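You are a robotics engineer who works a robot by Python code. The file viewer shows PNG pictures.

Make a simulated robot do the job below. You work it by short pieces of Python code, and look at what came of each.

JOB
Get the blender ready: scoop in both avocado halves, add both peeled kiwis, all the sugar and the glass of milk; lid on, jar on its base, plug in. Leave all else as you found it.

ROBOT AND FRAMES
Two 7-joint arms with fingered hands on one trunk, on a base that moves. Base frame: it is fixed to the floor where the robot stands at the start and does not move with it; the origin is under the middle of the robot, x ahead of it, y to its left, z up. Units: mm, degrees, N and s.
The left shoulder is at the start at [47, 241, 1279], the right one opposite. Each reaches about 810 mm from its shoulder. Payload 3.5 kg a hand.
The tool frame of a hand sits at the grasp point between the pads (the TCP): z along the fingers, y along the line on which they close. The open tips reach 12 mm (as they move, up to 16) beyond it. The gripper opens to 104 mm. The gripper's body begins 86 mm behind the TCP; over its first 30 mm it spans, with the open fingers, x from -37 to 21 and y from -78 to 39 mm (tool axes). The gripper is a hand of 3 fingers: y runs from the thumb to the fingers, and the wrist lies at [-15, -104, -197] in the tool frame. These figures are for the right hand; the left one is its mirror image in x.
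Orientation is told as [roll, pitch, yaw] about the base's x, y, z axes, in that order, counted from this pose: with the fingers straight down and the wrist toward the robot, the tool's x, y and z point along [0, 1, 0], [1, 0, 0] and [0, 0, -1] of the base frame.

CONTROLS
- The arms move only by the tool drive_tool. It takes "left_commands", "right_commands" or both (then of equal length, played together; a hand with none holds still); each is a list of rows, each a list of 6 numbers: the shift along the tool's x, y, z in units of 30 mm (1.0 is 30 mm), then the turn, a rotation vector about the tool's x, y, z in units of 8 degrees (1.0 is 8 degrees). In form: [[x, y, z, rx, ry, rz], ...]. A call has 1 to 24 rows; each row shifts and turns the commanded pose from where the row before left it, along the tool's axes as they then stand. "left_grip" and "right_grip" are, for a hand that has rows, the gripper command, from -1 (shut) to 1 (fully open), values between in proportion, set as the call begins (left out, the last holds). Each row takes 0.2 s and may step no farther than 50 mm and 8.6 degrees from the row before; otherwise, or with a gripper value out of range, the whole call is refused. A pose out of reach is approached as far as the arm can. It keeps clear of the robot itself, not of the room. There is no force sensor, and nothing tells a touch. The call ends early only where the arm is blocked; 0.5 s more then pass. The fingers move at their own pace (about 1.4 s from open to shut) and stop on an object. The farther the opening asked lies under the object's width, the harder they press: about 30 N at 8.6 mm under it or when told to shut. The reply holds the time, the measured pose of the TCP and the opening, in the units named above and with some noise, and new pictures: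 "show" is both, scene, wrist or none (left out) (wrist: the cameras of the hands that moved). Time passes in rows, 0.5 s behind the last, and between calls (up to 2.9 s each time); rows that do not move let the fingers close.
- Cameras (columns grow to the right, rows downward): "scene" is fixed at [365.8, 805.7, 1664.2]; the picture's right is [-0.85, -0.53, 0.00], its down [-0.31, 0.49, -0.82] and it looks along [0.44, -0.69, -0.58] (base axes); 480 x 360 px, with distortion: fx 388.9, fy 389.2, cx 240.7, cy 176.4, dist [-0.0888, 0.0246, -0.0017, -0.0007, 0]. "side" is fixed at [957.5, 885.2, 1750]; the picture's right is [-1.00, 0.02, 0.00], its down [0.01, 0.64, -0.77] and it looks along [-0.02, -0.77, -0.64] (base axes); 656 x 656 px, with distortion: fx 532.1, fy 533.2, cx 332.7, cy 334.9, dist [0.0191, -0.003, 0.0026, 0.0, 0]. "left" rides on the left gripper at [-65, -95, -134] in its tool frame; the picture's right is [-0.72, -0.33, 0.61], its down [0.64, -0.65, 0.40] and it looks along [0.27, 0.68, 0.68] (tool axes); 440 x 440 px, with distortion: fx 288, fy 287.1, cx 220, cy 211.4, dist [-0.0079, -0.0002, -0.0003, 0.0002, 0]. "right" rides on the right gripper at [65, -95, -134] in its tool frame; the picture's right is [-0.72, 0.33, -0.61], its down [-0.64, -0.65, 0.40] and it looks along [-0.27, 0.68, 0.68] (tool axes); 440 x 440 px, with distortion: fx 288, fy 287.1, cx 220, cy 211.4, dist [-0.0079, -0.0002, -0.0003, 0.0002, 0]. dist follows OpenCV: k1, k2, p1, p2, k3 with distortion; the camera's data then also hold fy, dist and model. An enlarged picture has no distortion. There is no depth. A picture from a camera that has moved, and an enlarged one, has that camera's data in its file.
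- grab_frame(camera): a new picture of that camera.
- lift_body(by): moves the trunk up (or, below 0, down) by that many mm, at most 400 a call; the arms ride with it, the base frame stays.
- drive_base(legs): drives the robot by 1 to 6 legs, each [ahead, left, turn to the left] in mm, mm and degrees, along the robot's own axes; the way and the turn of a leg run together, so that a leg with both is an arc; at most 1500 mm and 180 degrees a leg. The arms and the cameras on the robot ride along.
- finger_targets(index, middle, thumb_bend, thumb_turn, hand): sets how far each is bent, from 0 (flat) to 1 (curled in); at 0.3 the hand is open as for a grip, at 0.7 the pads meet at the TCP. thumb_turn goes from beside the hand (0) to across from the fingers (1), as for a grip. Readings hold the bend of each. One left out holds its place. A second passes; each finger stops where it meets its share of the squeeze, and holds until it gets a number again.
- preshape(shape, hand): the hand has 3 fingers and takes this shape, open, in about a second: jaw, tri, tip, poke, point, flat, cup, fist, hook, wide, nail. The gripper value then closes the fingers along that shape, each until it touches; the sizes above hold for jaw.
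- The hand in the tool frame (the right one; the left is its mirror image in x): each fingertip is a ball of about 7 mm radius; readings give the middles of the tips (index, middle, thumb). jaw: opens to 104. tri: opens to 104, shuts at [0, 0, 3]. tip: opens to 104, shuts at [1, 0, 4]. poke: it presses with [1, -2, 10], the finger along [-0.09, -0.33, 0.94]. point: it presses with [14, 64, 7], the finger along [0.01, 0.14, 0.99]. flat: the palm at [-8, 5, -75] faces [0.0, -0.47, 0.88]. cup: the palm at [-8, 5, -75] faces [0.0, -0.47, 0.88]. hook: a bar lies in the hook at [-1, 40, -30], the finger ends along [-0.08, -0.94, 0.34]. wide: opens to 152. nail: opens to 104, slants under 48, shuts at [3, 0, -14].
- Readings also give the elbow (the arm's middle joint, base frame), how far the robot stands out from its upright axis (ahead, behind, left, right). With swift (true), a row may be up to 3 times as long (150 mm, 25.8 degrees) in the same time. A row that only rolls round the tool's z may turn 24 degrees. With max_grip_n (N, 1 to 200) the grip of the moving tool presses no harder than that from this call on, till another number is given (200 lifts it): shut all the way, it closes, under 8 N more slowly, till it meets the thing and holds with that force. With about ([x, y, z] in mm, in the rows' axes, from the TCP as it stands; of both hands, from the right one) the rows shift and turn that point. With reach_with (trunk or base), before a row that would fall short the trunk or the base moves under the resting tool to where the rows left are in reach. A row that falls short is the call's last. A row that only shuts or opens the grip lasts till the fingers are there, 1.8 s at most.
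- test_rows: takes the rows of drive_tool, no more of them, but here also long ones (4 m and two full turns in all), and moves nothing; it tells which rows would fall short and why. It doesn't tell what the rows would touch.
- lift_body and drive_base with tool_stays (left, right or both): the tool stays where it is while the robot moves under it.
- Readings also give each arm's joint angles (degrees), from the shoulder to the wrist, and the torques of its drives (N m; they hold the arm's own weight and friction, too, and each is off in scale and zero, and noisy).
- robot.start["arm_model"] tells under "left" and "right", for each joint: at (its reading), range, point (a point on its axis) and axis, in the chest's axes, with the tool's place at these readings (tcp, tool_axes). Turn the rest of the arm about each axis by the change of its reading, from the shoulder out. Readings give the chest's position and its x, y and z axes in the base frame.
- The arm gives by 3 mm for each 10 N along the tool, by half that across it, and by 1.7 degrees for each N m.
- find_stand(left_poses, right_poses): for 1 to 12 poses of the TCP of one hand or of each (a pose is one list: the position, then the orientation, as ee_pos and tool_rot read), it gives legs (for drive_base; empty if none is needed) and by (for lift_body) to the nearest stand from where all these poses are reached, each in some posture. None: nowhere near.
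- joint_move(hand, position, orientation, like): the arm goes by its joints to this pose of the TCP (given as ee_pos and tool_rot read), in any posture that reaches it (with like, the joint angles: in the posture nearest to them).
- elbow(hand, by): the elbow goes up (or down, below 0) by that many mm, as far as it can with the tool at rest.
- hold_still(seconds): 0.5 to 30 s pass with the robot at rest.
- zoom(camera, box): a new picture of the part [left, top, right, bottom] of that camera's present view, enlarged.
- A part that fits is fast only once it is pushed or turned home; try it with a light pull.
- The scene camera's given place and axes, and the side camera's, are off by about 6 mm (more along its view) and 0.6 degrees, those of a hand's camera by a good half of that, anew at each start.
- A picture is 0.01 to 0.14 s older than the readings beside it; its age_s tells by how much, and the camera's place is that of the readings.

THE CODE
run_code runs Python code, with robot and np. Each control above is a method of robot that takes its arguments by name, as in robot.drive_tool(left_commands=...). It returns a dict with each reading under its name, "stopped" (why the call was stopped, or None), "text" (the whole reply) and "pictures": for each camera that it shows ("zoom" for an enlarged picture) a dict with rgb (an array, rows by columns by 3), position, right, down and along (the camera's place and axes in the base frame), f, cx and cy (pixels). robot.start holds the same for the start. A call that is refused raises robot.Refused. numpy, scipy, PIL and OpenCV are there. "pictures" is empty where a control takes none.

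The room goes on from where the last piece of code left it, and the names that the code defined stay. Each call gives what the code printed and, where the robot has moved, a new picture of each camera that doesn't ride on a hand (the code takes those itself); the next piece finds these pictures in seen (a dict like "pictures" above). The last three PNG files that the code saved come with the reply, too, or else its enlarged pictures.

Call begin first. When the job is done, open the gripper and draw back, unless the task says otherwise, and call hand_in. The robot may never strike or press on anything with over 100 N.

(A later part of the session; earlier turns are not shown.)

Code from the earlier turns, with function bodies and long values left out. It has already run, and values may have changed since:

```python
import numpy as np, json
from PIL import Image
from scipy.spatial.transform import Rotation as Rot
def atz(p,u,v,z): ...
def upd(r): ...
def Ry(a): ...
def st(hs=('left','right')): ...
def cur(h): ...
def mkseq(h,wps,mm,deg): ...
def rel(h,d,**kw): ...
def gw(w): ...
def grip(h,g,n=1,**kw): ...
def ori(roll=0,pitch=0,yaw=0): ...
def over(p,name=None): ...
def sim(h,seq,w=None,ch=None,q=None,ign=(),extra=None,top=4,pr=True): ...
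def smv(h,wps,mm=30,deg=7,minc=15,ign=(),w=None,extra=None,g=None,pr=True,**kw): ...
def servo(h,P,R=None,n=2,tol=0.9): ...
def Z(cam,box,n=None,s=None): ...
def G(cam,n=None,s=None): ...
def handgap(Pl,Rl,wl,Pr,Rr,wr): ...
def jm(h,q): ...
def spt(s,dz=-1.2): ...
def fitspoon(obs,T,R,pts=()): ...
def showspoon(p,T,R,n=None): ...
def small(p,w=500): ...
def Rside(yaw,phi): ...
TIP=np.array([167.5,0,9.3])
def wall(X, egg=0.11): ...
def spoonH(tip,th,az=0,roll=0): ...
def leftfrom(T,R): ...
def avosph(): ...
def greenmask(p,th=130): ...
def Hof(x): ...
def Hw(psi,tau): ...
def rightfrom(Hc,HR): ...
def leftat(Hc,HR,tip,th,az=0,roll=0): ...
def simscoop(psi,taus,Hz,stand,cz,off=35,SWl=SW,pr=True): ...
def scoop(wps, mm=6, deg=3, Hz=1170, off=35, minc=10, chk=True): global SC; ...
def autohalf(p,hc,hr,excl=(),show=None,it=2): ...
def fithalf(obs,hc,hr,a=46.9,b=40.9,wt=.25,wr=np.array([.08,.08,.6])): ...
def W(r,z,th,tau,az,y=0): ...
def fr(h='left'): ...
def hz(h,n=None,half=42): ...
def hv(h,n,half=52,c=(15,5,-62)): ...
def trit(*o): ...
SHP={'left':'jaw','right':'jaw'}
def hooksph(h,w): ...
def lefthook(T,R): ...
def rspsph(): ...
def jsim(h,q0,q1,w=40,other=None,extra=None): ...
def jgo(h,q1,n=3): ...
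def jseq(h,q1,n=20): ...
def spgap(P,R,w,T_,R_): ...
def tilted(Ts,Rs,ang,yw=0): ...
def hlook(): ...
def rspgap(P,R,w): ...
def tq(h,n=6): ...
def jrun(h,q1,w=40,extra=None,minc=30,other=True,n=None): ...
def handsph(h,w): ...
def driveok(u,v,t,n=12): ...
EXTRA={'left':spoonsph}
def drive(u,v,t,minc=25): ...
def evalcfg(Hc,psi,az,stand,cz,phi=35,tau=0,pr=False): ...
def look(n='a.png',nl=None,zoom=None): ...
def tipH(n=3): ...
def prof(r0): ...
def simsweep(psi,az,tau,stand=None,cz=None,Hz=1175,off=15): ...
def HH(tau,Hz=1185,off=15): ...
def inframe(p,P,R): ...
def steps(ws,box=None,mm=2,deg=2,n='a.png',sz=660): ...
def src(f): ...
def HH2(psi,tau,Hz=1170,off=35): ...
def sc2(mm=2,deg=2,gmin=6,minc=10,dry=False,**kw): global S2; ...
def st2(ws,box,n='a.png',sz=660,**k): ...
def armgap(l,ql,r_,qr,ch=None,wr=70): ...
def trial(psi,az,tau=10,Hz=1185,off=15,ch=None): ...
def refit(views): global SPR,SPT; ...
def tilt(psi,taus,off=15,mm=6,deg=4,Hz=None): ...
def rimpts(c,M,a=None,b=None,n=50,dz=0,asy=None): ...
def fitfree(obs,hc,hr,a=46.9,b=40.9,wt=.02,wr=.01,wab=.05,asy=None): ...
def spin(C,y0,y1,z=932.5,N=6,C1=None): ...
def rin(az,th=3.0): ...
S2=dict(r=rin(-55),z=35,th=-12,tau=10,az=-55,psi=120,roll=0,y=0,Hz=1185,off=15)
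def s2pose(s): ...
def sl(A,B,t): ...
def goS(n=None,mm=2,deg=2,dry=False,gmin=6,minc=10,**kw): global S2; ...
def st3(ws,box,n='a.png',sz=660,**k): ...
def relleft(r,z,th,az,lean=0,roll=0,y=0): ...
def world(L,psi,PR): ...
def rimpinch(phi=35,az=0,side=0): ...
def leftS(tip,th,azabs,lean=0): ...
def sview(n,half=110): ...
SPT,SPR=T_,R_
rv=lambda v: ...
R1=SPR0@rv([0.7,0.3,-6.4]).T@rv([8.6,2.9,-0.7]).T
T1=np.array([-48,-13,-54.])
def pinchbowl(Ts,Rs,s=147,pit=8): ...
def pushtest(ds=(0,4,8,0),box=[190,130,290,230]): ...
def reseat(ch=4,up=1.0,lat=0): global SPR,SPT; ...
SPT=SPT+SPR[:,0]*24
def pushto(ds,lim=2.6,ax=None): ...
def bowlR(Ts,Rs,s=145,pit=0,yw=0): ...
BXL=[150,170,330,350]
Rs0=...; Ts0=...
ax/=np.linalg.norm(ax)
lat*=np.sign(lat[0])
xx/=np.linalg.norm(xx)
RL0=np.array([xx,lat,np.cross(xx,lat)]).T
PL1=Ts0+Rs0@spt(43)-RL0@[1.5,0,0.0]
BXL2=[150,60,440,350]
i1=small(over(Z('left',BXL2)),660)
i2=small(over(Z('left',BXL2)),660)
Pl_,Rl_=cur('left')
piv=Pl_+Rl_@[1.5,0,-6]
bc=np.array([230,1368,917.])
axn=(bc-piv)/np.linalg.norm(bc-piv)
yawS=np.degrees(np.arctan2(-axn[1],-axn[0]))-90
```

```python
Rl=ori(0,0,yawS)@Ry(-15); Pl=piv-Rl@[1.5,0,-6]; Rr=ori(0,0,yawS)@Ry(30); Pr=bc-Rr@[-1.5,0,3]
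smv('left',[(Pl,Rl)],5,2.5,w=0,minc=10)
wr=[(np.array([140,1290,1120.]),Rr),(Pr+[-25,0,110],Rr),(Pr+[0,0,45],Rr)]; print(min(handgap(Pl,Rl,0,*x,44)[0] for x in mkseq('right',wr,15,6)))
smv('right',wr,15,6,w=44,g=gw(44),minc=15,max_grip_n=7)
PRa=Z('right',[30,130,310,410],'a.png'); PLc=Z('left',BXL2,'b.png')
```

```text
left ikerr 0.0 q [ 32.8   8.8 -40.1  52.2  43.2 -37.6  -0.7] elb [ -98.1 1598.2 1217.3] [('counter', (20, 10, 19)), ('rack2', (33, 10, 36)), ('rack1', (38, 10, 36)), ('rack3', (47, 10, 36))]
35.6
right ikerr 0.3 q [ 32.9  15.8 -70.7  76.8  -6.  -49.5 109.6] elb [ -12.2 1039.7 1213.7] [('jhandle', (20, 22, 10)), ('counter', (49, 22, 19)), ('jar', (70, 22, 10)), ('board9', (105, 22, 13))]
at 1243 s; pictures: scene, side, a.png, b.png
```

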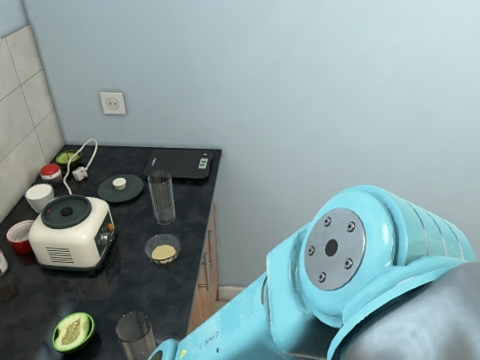

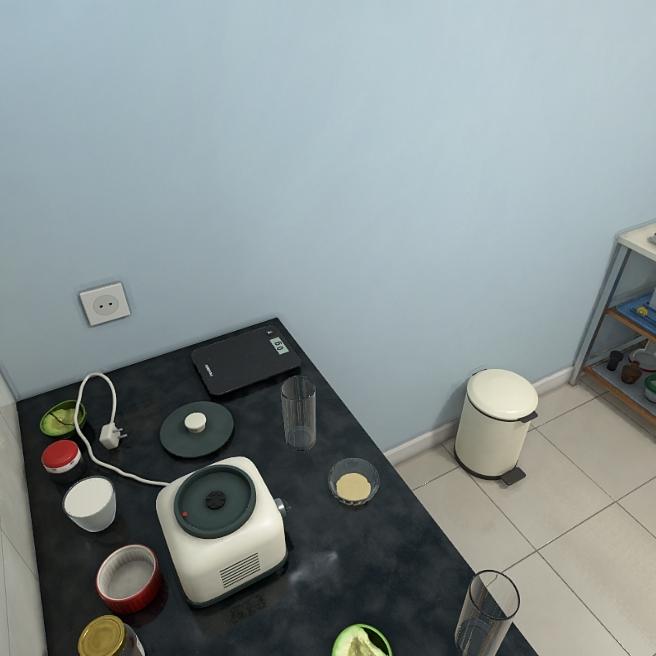

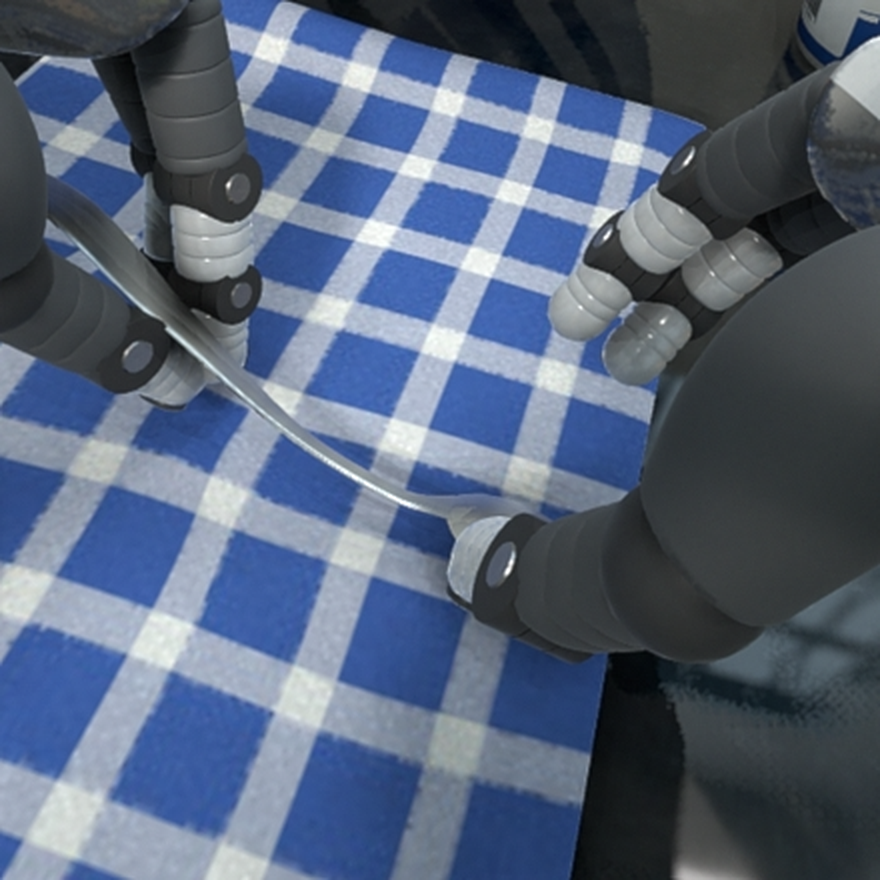

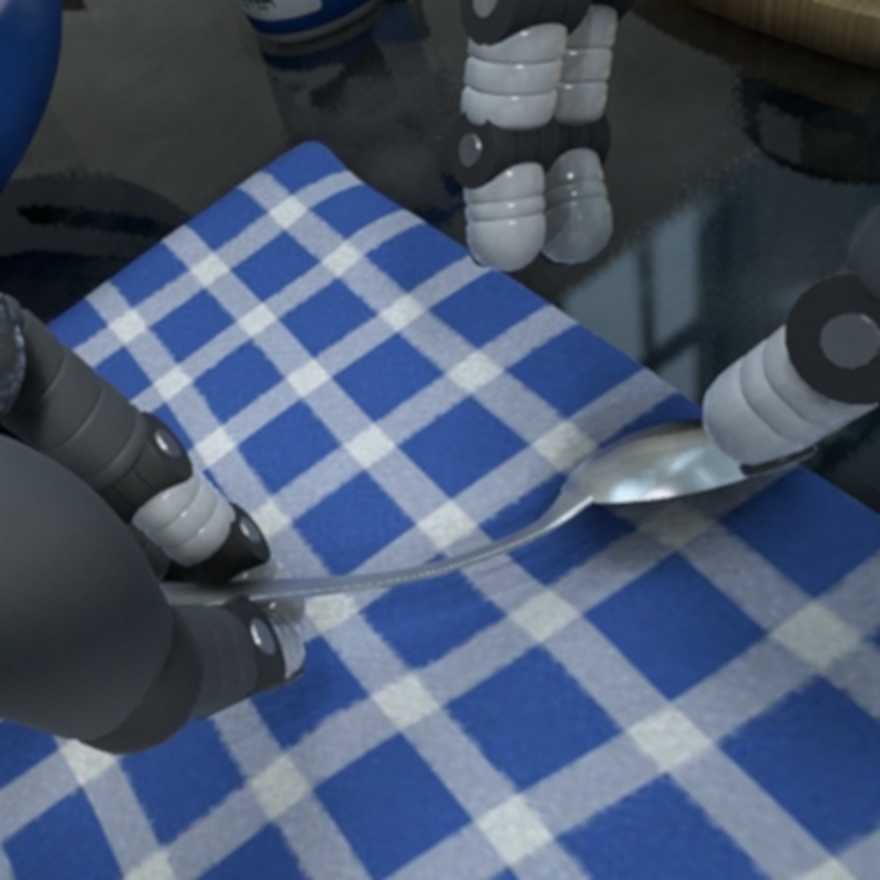

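```python
Q1=np.array([(50,222),(110,280),(170,335),(250,405),(320,458),(385,497),(440,517),(60,180),(110,220),(170,290),(240,365),(310,432),(380,476),(440,495),(490,494),(530,505)],float)
Q2=np.array([(180,605),(300,598),(400,584),(490,558),(560,525),(595,500),(650,503),(720,490),(780,470),(170,584),(300,580),(400,570),(490,543),(550,510),(570,475),(610,443),(660,425),(700,421)],float)
Ri=Rot.from_rotvec(axn*np.radians(-40)).as_matrix()@Rs0; 
best=None
for sg in (40,-40):
    Ri=Rot.from_rotvec(axn*np.radians(sg)).as_matrix()@Rs0@Ry(-10); Ti=bc+[0,0,-3]-Ri@spt(140)
    T_,R_,e=fitspoon([(PRa,Q1),(PLc,Q2)],Ti,Ri,pts=[(PRa,118,455,512),(PLc,118,578,487)]); print(sg,e,R_.round(2))
    if best is None or e<best[0]: best=(e,T_,R_)
_,Ts0,Rs0=best
for s in (0,43,100,118,142,167): print(s,(Ts0+Rs0@spt(s)).round(1))
print('edges',Ts0+Rs0@[141,16.6,9.3],Ts0+Rs0@[141,-16.6,9.3],'bottom',Ts0+Rs0@[141,0,1.5])
Image.fromarray(np.hstack([small(showspoon(PRa,Ts0,Rs0),660),small(showspoon(PLc,Ts0,Rs0),660)])).save('a.png')
```

```text
40 0.9121249101165488 [[-0.2 -0.9 -0.4]
 [-0.9  0.1  0.4]
 [-0.3  0.5 -0.8]]
-40 0.892043488926385 [[-0.2 -0.9 -0.4]
 [-0.9  0.1  0.4]
 [-0.3  0.5 -0.8]]
0 [ 259.7 1492.3  967.1]
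43 [ 246.8 1454.7  949.7]
100 [ 229.6 1404.9  926.2]
118 [ 227.6 1386.2  925.6]
142 [ 222.  1363.9  918.8]
167 [ 215.9 1340.8  911.4]
edges [ 207.4 1366.3  926.5] [ 236.4 1363.8  910.5] bottom [ 225.2 1362.2  925. ]
at 1243 s; pictures: a.png
```

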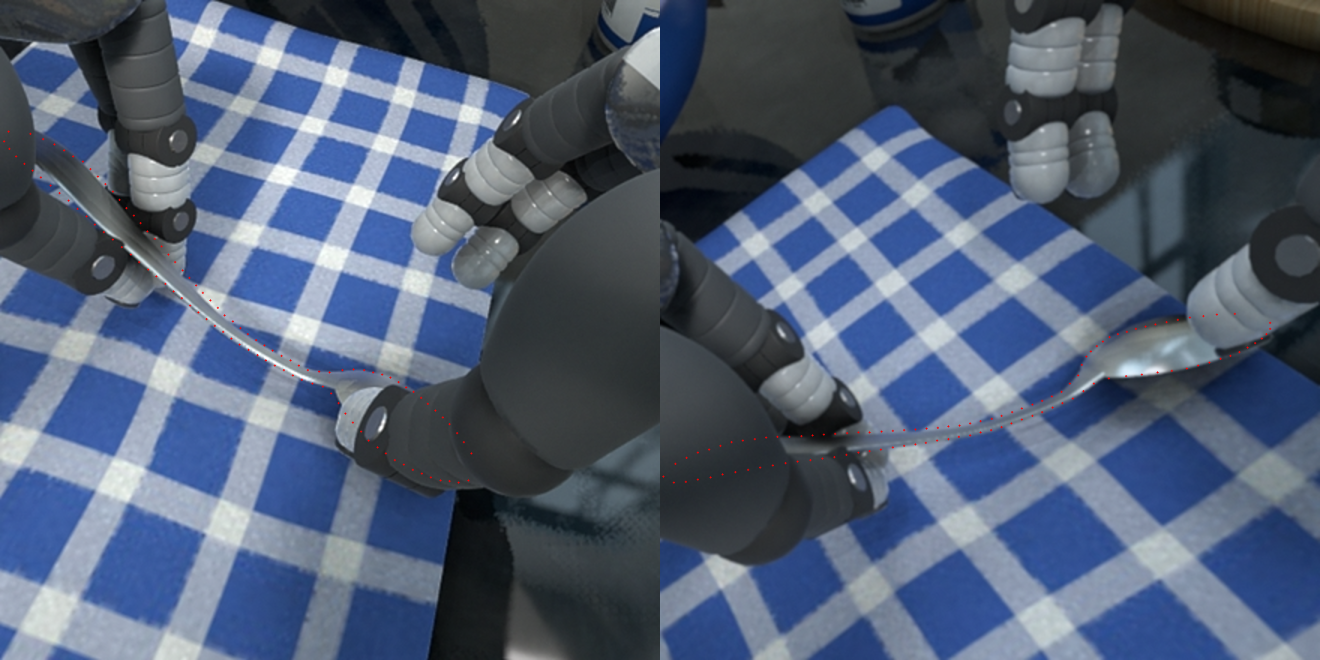

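```python
Pl_,Rl_=cur('left'); pv=Pl_+Rl_@[0,0,-10]; a_=Rs0[:,0]
Q=Rot.from_rotvec(a_*np.radians(25)).as_matrix(); print((Q@Rs0)[:,2],Rs0[:,2])
if abs((Q@Rs0)[2,2])>abs(Rs0[2,2]): Q=Q.T
tg=(pv+Q@(Pl_-pv)+[4,0,3],Q@Rl_); print(handgap(*tg,0,Pr,Rr,44),handgap(*tg,0,*cur('right'),44))
smv('left',[tg],5,2.5,w=0,minc=10)
Ts1,Rs1=pv+Q@(Ts0-pv),Q@Rs0
PRa=Z('right',[30,130,310,410]); PLc=Z('left',BXL2)
showspoon(PRa,Ts1,Rs1,'a.png'); showspoon(PLc,Ts1,Rs1,'b.png');
```

```text
[-0.   0.3 -1. ] [-0.4  0.4 -0.8]
(62.4, (np.int64(39), np.int64(39))) (53.6, (np.int64(39), np.int64(39)))
left ikerr 8.4 q [ 52.5  -4.5 -48.5  18.2  47.5 -51.3   7.1] elb [ -18.4 1537.9 1290.5] [('counter', (20, 2, 19)), ('rack2', (36, 0, 36)), ('rack1', (42, 0, 36)), ('rack3', (48, 0, 36))]
  dev left [-2.5 -2.5  2.5] 1.1
at 1246 s; pictures: scene, side, a.png, b.png
```

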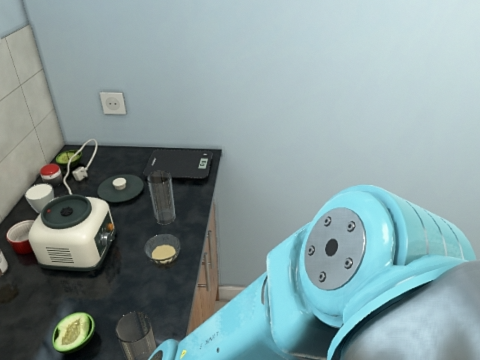

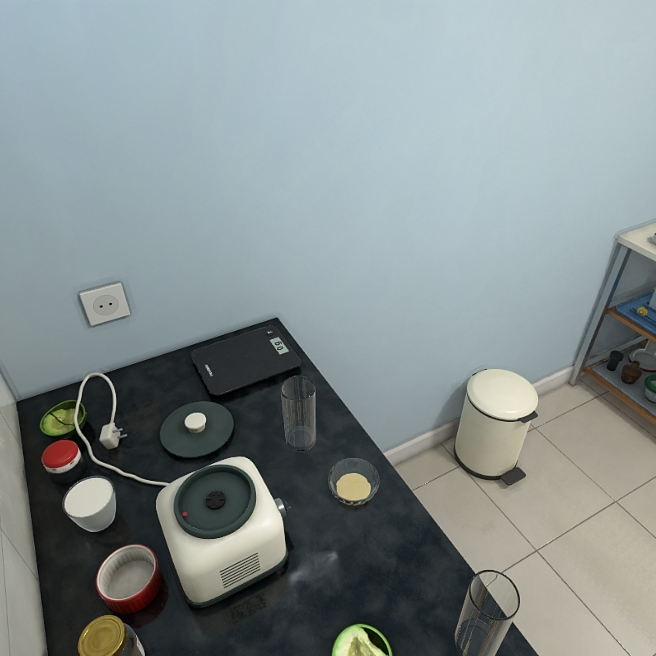

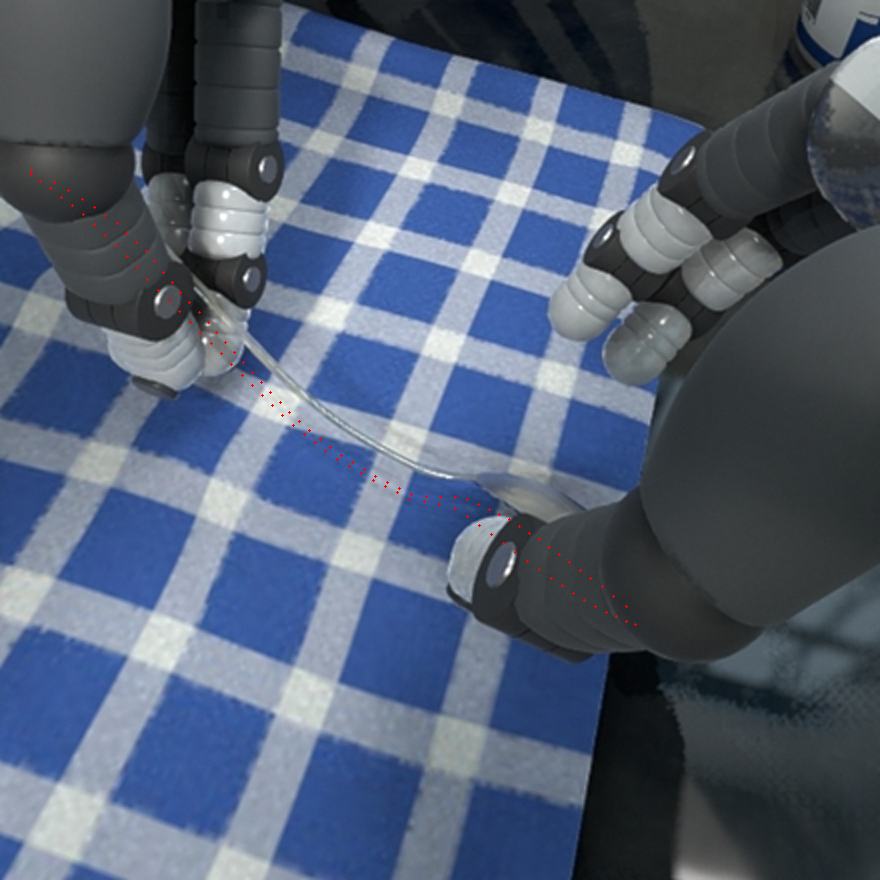

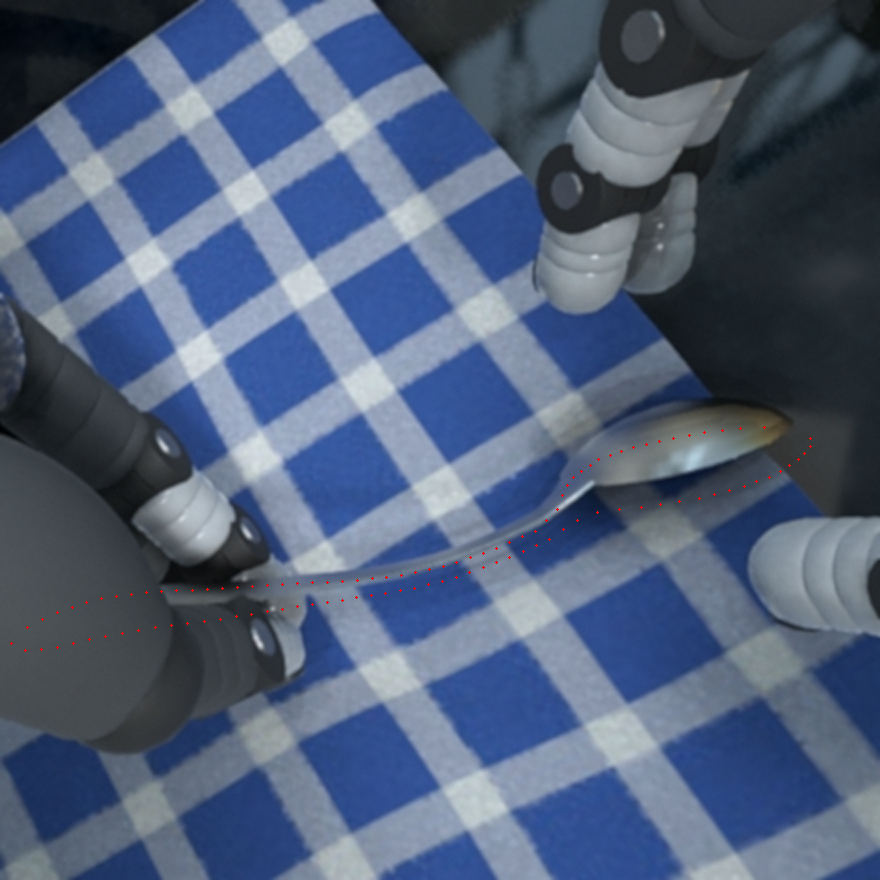

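```python
Q1=np.array([(245,340),(300,392),(360,440),(420,470),(470,478),(500,474),(545,487),(580,507),(490,490),(520,510)],float)
Q2=np.array([(180,604),(300,596),(400,579),(490,550),(550,520),(595,486),(660,481),(730,463),(780,438),(793,422),(170,584),(300,576),(400,564),(490,535),(545,505),(565,465),(610,428),(670,405),(730,399),(770,408)],float)
Ts0,Rs0,e=fitspoon([(PRa,Q1),(PLc,Q2)],Ts1+[7,0,0],Rs1,pts=[(PLc,167.5,793,422),(PLc,118,580,474)]); print(e,Rs0.round(2))
for s in (0,43,100,118,142,167): print(s,(Ts0+Rs0@spt(s)).round(1))
print('edges',Ts0+Rs0@[141,16.6,9.3],Ts0+Rs0@[141,-16.6,9.3],'bottom',Ts0+Rs0@[141,0,1.5])
Image.fromarray(np.hstack([small(showspoon(PRa,Ts0,Rs0),660),small(showspoon(PLc,Ts0,Rs0),660)])).save('a.png')
```

```text
1.964314658239512 [[-0.2 -0.7 -0.7]
 [-0.9 -0.2  0.4]
 [-0.4  0.7 -0.6]]
0 [ 258.4 1487.   990.8]
43 [ 246.8 1450.9  969.5]
100 [ 231.4 1403.3  941.1]
118 [ 232.4 1385.   936.6]
142 [ 228.7 1363.5  926.7]
167 [ 224.4 1341.2  916.2]
edges [ 217.3 1361.1  938.7] [ 239.3 1368.2  914.8] bottom [ 234.  1361.6  931.1]
at 1246 s; pictures: a.png
```

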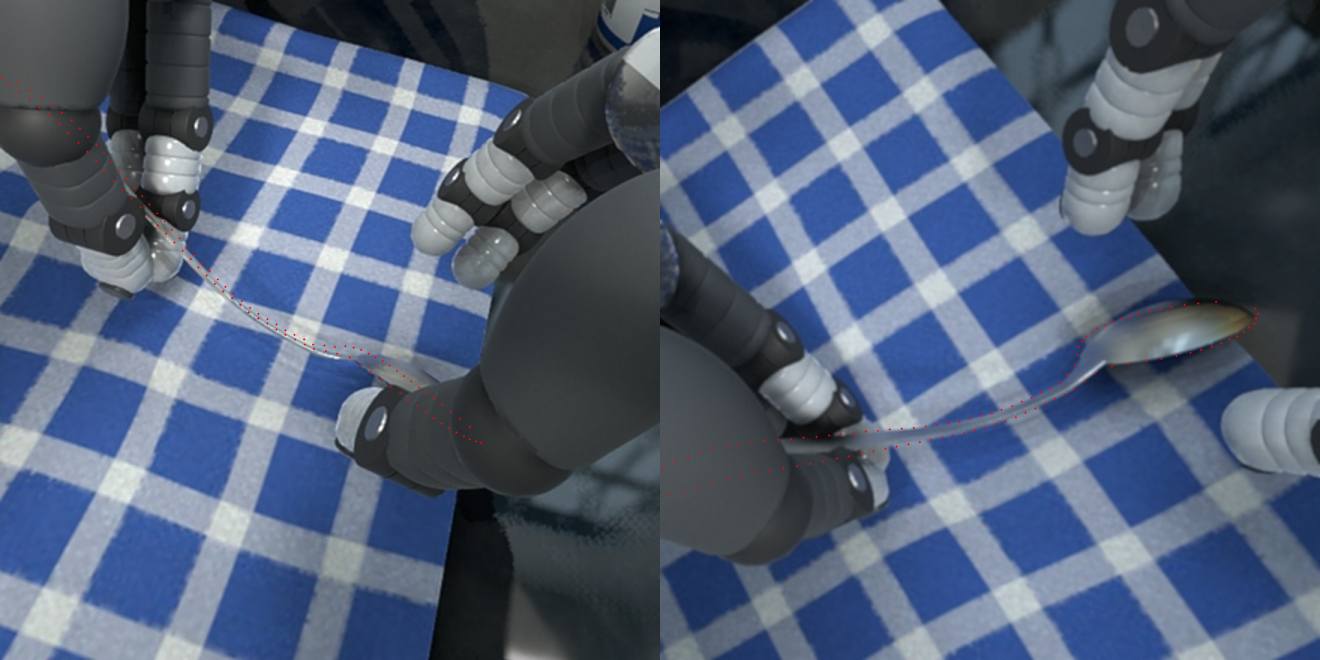

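```python
print(atz(PLc,680,447,917),atz(PLc,793,422,911),atz(PLc,580,474,923),atz(PRa,490,482,923),atz(PLc,300,586,945),atz(PRa,245,340,945))
bc=atz(PLc,680,447,917); yawS=-13
Rr=ori(0,0,yawS)@Ry(25); Pr=bc+[0,0,-1]-Rr@[-1.5,0,3]; print(Pr,handgap(*cur('left'),0,Pr,Rr,44))
smv('right',[(Pr+[0,0,35],Rr)],8,4,w=44,minc=12); servo('right',Pr+[0,0,35],n=1)
i1=small(over(Z('left',BXL2)),660)
smv('right',[(cur('right')[0]+[0,0,-20],Rr)],5,4,w=44,minc=12)
i2=small(over(Z('left',BXL2)),660); Image.fromarray(np.hstack([i1,i2])).save('a.png'); PRa=Z('right',[80,150,300,370],'b.png')
```

```text
[ 227.5 1361.7  917. ] [ 219.  1339.2  911. ] [ 234.1 1382.3  923. ] [ 237.3 1380.3  923. ] [ 245.  1442.1  945. ] [ 246.5 1439.6  945. ]
[ 227.5 1361.8  919.4] (57.7, (np.int64(39), np.int64(39)))
right ikerr 0.3 q [ 33.1  13.6 -70.8  74.8  -5.6 -54.4 107.4] elb [ -12.4 1050.8 1212.6] [('jhandle', (20, 0, 10)), ('counter', (38, 1, 19)), ('jar', (69, 1, 10)), ('board9', (96, 1, 13))]
  dev right [-2.4 -0.   1.9] 0.5
at [ 228.7 1363.1  953.4] err [ 1.2  1.3 -0.9]
right ikerr 0.2 q [ 32.5  11.3 -70.8  68.2  -7.7 -49.8 108.7] elb [ -16.3 1062.6 1209.6] [('counter', (16, 3, 19)), ('jhandle', (19, 3, 10)), ('jar', (69, 3, 10)), ('board9', (85, 3, 13))]
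at 1248 s; pictures: scene, side, a.png, b.png
```

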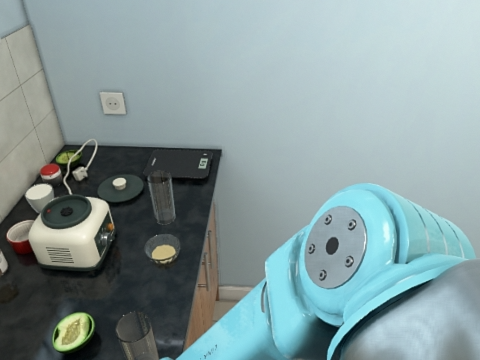

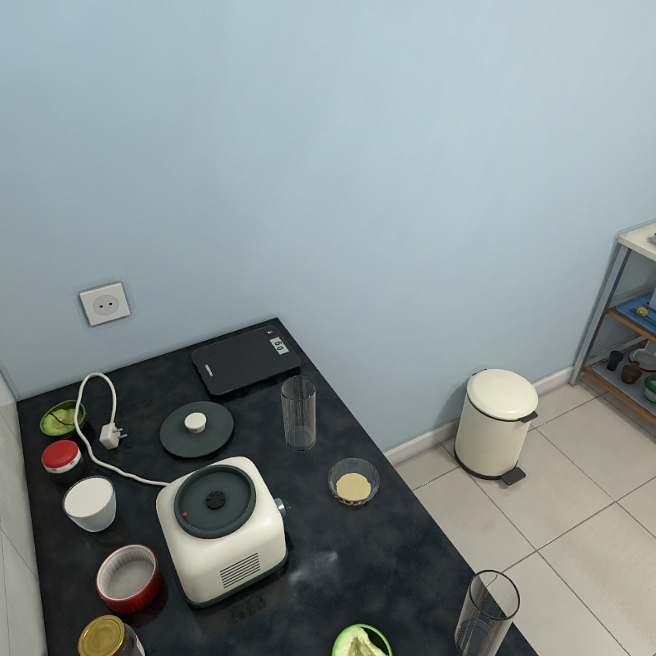

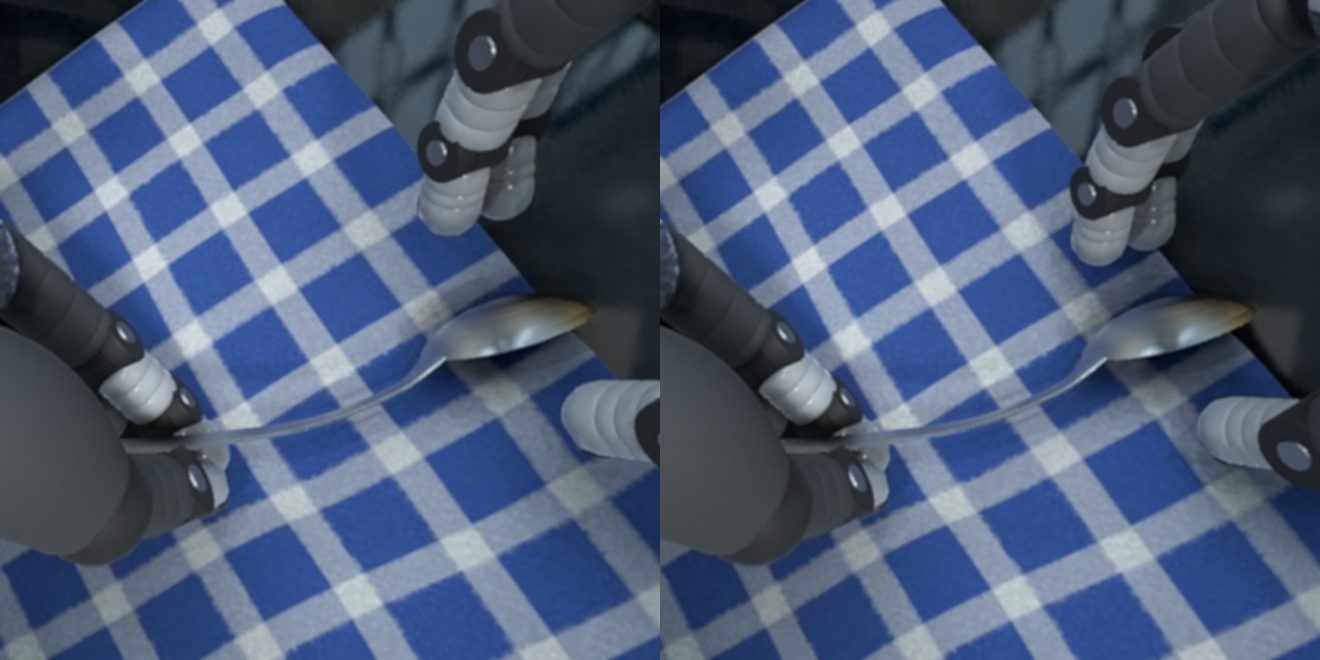

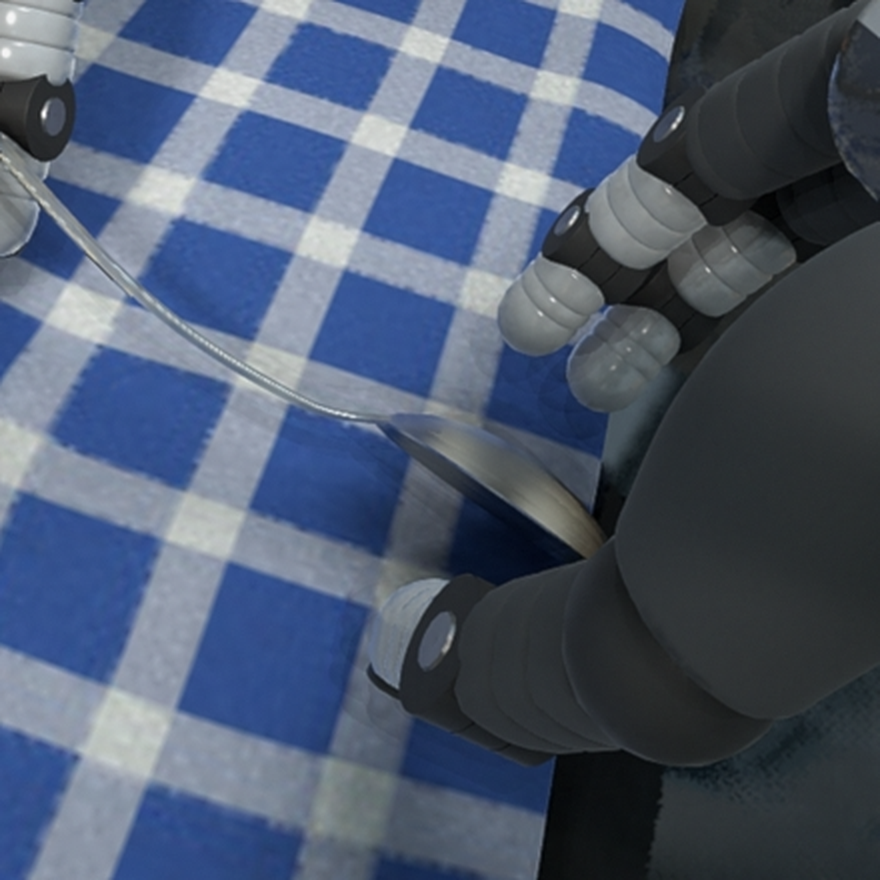

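```python
servo('right',Pr+[0,0,6],n=1); servo('right',Pr+[0,0,0.3],n=2)
BXR=[90,170,290,370]
i1=small(over(Z('right',BXR)),440); j1=small(over(Z('left',BXL2)),440)
grip('right',gw(14),6,max_grip_n=8); fr('right'); i2=small(over(Z('right',BXR)),440); j2=small(over(Z('left',BXL2)),440)
grip('right',-1,8,max_grip_n=8); fr('right'); i3=small(over(Z('right',BXR)),440); j3=small(over(Z('left',BXL2)),440)
Image.fromarray(np.vstack([np.hstack([i1,i2,i3]),np.hstack([j1,j2,j3])])).save('a.png')
```

```text
at [ 227.1 1362.4  925.6] err [-0.4  0.7  0.2]
at [ 227.4 1361.4  919.5] err [-0.1 -0.4 -0.2]
14.3 [[6.6, 13.6, 3.9], [-10.7, 14.0, 3.4], [-0.2, -15.2, 3.1]] [0.65, 0.64, 0.64, 1.0]
0.0 [[5.5, 6.4, 3.9], [-11.0, 5.1, 4.1], [-0.5, -7.7, 2.9]] [0.7, 0.71, 0.7, 1.0]
at 1254 s; pictures: scene, side, a.png
```

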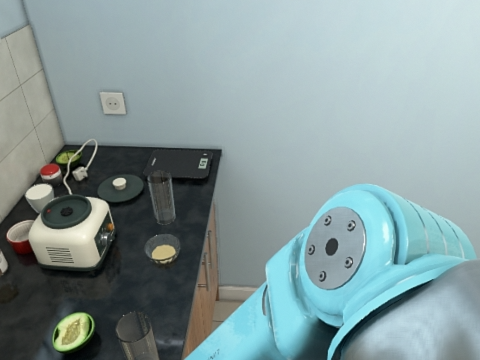

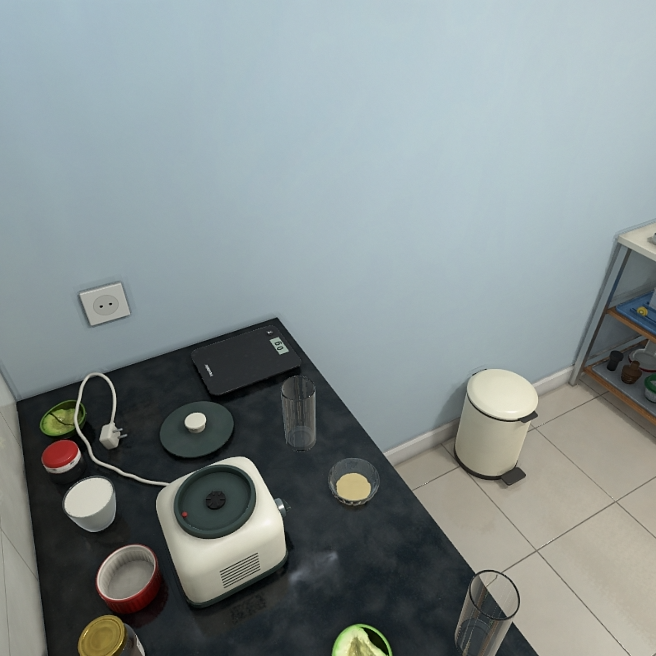

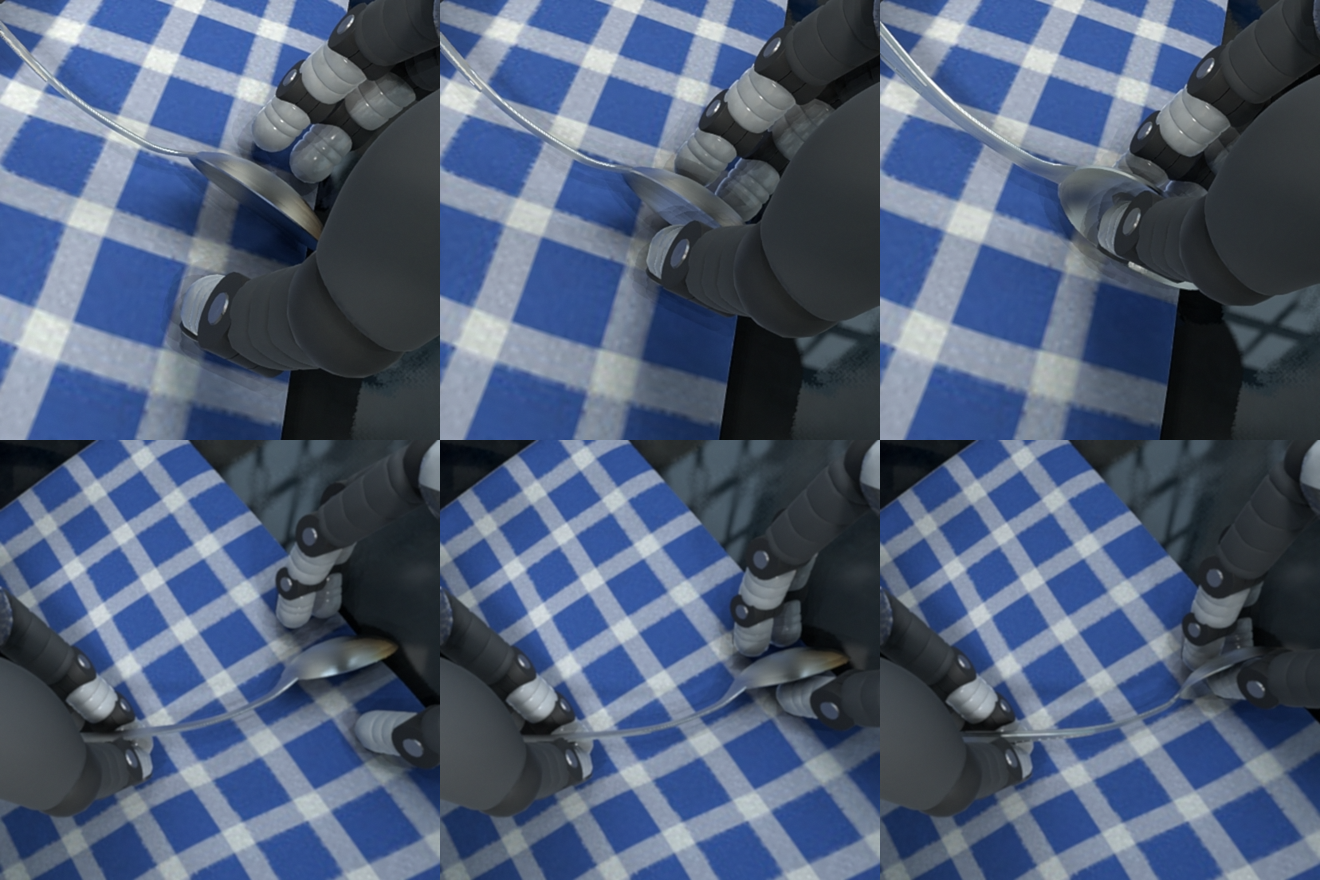

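```python
import linecache
st(); fr('left'); fr('right')
print(T1,R1,TIP,SPT,SPR,S2, EXTRA, SHP)
a=G('left'); b=G('right')
Image.fromarray(np.hstack([a['rgb'],b['rgb']])).resize((1760,880)).save('a.png')
```

```text
t 1253.8 base [-249.9 1294.     9.9] chest [-245.7 1299.5 1461.4] trunk [-554.0, 200.0]
left [ 246.  1456.2  940.5] rpy [-12.2  22.6  -3.6] w 0.1 jaw q [ 52.8  -6.1 -41.7  15.   43.3 -49.8   3.8] elb [ -16.2 1532.2 1296. ]
right [ 228.  1361.4  919.2] rpy [ 25.2   0.3 -13. ] w 0.0 jaw q [ 32.1  10.5 -71.8  65.1  -8.9 -47.4 110.9] elb [ -17.2 1067.7 1207. ]
0.1 [[-5.3, 2.5, 3.4], [10.4, 1.9, 2.6], [-0.1, -5.7, 1.2]] [0.71, 0.71, 0.71, 1.0]
0.0 [[5.5, 6.4, 3.9], [-11.0, 5.1, 4.1], [-0.5, -7.7, 2.9]] [0.7, 0.71, 0.7, 1.0]
[-48. -13. -54.] [[ 0.8 -0.   0.6]
 [ 0.3  0.9 -0.4]
 [-0.5  0.5  0.7]] [167.5   0.    9.3] [-31.5  -7.  -63.6] [[ 0.8 -0.   0.6]
 [ 0.3  0.9 -0.4]
 [-0.5  0.5  0.7]] {'r': 14, 'z': -34, 'th': 19, 'tau': 5, 'az': -72, 'psi': 115, 'roll': 0, 'y': 0, 'Hz': 1185, 'off': 15, 'lean': 18} {} {'left': 'jaw', 'right': 'jaw'}
at 1254 s; pictures: a.png
```

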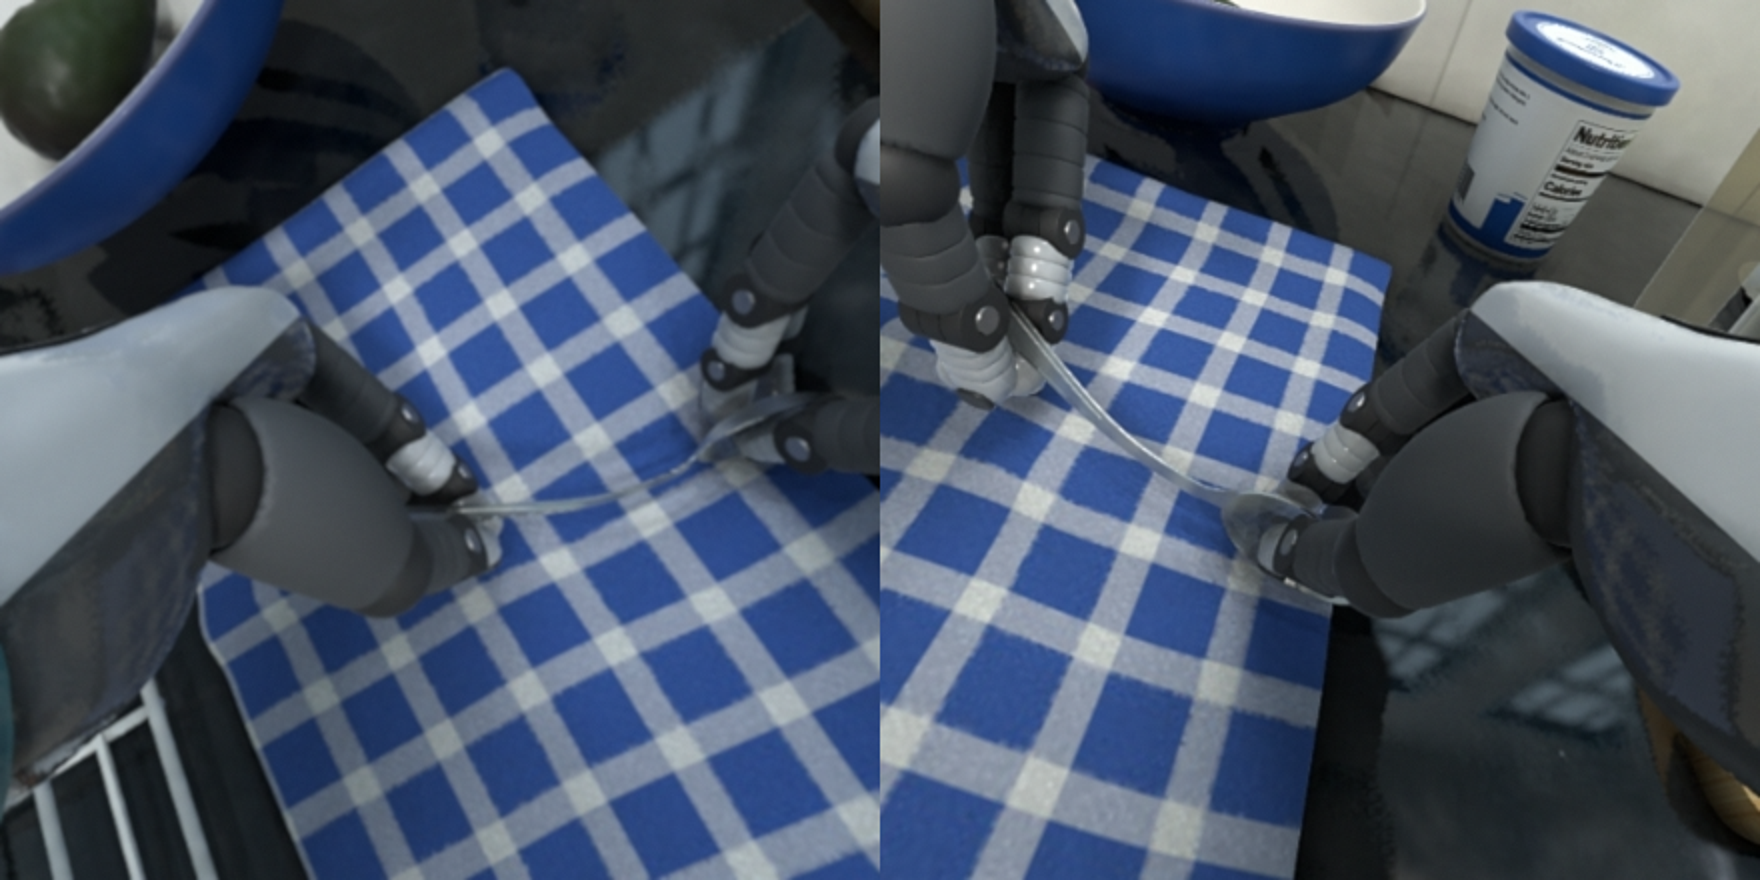

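```python
ks=sorted([int(k[4:]) for k in linecache.cache if k.startswith('code') and k[4:].isdigit()])
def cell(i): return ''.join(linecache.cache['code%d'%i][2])
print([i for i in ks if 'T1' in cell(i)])
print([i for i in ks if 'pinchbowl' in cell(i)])
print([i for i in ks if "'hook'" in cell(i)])
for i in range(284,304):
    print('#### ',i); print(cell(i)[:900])
```

```text
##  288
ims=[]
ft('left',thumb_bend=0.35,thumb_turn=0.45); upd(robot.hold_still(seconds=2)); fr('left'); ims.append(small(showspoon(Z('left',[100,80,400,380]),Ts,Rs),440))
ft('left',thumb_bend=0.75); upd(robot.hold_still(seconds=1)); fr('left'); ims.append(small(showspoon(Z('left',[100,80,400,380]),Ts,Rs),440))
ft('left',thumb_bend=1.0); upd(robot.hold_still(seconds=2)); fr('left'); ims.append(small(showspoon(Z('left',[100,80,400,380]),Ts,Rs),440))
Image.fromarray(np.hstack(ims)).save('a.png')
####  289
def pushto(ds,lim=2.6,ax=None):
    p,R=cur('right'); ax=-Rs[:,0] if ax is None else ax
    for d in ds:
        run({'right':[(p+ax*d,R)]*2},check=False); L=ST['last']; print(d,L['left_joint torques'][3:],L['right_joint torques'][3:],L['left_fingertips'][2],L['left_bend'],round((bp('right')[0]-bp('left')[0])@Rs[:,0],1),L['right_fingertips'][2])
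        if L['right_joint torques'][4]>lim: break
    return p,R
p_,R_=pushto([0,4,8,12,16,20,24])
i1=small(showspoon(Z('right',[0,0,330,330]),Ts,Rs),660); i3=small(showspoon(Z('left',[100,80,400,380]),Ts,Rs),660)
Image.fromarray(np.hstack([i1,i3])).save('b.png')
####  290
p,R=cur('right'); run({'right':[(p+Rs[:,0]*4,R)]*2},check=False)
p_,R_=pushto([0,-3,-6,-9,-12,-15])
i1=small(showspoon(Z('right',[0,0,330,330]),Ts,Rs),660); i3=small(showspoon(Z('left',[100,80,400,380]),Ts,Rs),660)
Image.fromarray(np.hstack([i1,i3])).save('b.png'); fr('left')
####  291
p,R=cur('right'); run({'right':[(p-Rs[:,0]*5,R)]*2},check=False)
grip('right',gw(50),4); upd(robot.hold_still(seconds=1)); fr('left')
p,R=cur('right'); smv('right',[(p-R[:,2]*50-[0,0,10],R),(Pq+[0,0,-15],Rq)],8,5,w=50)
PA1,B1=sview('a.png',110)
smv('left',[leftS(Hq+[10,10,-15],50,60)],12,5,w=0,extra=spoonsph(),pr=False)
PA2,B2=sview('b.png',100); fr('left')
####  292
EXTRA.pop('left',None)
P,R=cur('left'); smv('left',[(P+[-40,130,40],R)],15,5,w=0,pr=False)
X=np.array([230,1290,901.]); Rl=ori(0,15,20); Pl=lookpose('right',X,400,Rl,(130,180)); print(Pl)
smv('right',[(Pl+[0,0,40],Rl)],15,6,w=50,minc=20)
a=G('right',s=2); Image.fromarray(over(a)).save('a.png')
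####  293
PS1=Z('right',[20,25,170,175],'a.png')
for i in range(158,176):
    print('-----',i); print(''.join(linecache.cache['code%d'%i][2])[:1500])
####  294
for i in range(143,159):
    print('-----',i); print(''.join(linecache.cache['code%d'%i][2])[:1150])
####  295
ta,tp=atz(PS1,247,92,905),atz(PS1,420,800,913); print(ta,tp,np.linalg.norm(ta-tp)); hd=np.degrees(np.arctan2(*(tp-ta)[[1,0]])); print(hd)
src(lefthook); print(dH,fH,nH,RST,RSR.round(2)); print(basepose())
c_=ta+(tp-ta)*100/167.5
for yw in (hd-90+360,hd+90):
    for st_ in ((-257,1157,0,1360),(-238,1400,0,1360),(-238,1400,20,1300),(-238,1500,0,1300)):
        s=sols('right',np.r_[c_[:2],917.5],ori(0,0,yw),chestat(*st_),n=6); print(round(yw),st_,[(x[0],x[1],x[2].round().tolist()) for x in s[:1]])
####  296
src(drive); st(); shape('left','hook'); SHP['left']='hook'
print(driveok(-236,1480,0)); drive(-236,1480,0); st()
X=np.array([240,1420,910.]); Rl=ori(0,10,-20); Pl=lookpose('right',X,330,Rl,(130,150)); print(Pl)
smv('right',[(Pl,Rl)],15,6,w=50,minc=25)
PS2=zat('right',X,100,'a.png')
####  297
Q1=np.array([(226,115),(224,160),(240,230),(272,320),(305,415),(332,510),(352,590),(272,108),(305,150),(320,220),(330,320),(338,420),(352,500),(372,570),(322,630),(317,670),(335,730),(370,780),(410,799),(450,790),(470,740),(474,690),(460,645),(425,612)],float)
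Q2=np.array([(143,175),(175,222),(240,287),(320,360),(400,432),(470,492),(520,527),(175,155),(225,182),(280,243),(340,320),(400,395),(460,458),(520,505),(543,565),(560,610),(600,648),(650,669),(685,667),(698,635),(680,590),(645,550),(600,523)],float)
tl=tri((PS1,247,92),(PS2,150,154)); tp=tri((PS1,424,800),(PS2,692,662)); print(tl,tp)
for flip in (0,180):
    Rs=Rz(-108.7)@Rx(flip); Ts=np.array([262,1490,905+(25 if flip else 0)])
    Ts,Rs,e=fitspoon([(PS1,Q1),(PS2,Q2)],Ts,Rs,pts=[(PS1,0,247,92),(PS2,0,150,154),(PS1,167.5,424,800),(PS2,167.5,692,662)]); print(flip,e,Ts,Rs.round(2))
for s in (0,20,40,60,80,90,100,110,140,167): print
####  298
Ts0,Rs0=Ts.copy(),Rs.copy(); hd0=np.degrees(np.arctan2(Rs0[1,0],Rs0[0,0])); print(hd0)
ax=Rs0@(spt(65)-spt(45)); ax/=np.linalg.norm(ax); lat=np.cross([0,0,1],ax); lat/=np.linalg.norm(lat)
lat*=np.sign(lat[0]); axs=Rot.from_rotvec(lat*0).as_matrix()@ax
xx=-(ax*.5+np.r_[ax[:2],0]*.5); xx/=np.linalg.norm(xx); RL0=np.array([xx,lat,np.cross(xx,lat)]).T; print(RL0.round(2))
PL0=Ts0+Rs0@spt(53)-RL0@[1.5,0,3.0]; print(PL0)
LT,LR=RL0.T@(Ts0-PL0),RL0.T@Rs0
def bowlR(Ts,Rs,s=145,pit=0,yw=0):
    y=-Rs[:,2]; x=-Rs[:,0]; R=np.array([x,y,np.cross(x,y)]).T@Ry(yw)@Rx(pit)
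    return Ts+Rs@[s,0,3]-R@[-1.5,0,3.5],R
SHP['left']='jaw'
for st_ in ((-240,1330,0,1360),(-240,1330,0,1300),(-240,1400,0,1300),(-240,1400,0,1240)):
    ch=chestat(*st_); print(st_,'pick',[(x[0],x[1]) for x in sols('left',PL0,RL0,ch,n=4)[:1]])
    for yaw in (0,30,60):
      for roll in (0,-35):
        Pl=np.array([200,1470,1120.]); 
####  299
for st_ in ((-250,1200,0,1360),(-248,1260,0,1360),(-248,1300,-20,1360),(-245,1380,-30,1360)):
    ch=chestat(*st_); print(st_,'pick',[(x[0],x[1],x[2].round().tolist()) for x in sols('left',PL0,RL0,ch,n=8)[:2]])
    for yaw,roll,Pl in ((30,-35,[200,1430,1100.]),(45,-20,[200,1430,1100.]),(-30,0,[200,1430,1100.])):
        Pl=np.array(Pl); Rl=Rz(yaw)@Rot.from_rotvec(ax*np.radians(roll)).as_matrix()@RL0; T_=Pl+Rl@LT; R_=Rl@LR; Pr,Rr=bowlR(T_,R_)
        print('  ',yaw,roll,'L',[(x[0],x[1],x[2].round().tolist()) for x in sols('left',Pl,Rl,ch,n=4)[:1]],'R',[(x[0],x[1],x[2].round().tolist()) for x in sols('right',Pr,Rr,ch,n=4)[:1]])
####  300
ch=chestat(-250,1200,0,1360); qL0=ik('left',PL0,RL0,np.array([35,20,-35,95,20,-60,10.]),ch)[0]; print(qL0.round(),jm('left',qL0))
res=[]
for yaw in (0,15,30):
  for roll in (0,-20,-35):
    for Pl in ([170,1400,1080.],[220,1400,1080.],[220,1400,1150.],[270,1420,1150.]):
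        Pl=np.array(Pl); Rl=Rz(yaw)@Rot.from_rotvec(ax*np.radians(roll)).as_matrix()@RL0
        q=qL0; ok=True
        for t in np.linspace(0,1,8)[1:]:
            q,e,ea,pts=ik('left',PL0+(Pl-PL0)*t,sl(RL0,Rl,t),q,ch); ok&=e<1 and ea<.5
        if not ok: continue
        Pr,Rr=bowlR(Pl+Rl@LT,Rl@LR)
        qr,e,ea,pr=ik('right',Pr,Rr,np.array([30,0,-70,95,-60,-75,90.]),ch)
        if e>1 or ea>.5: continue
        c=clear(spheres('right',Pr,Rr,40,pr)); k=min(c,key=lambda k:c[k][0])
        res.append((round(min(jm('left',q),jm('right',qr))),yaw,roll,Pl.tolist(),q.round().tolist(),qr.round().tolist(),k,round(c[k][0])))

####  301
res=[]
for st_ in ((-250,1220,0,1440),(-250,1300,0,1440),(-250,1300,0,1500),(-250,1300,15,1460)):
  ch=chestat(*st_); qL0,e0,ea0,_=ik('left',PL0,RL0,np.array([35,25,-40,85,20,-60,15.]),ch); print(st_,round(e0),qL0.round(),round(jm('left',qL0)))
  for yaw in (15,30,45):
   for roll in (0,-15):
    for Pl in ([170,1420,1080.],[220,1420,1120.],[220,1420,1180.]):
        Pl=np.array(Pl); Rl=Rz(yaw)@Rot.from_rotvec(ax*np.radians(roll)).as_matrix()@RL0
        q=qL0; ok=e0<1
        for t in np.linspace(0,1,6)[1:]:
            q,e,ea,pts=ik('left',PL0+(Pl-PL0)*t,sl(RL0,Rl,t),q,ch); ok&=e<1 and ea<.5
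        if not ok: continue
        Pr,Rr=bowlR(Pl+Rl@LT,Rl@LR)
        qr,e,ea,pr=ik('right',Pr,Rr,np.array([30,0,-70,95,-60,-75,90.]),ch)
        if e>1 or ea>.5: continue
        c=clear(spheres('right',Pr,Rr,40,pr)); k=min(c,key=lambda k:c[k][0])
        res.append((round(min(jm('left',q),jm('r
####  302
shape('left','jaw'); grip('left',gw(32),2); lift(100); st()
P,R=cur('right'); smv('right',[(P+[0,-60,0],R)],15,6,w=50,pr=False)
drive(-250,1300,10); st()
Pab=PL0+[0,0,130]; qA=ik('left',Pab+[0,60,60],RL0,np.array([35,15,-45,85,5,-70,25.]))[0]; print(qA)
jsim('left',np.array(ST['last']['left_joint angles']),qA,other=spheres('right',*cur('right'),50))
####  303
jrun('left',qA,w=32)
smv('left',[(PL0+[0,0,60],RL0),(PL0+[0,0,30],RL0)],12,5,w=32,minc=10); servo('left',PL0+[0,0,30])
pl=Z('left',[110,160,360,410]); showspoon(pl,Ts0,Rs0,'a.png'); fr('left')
at 1254 s; pictures: none, as the robot has not moved
```

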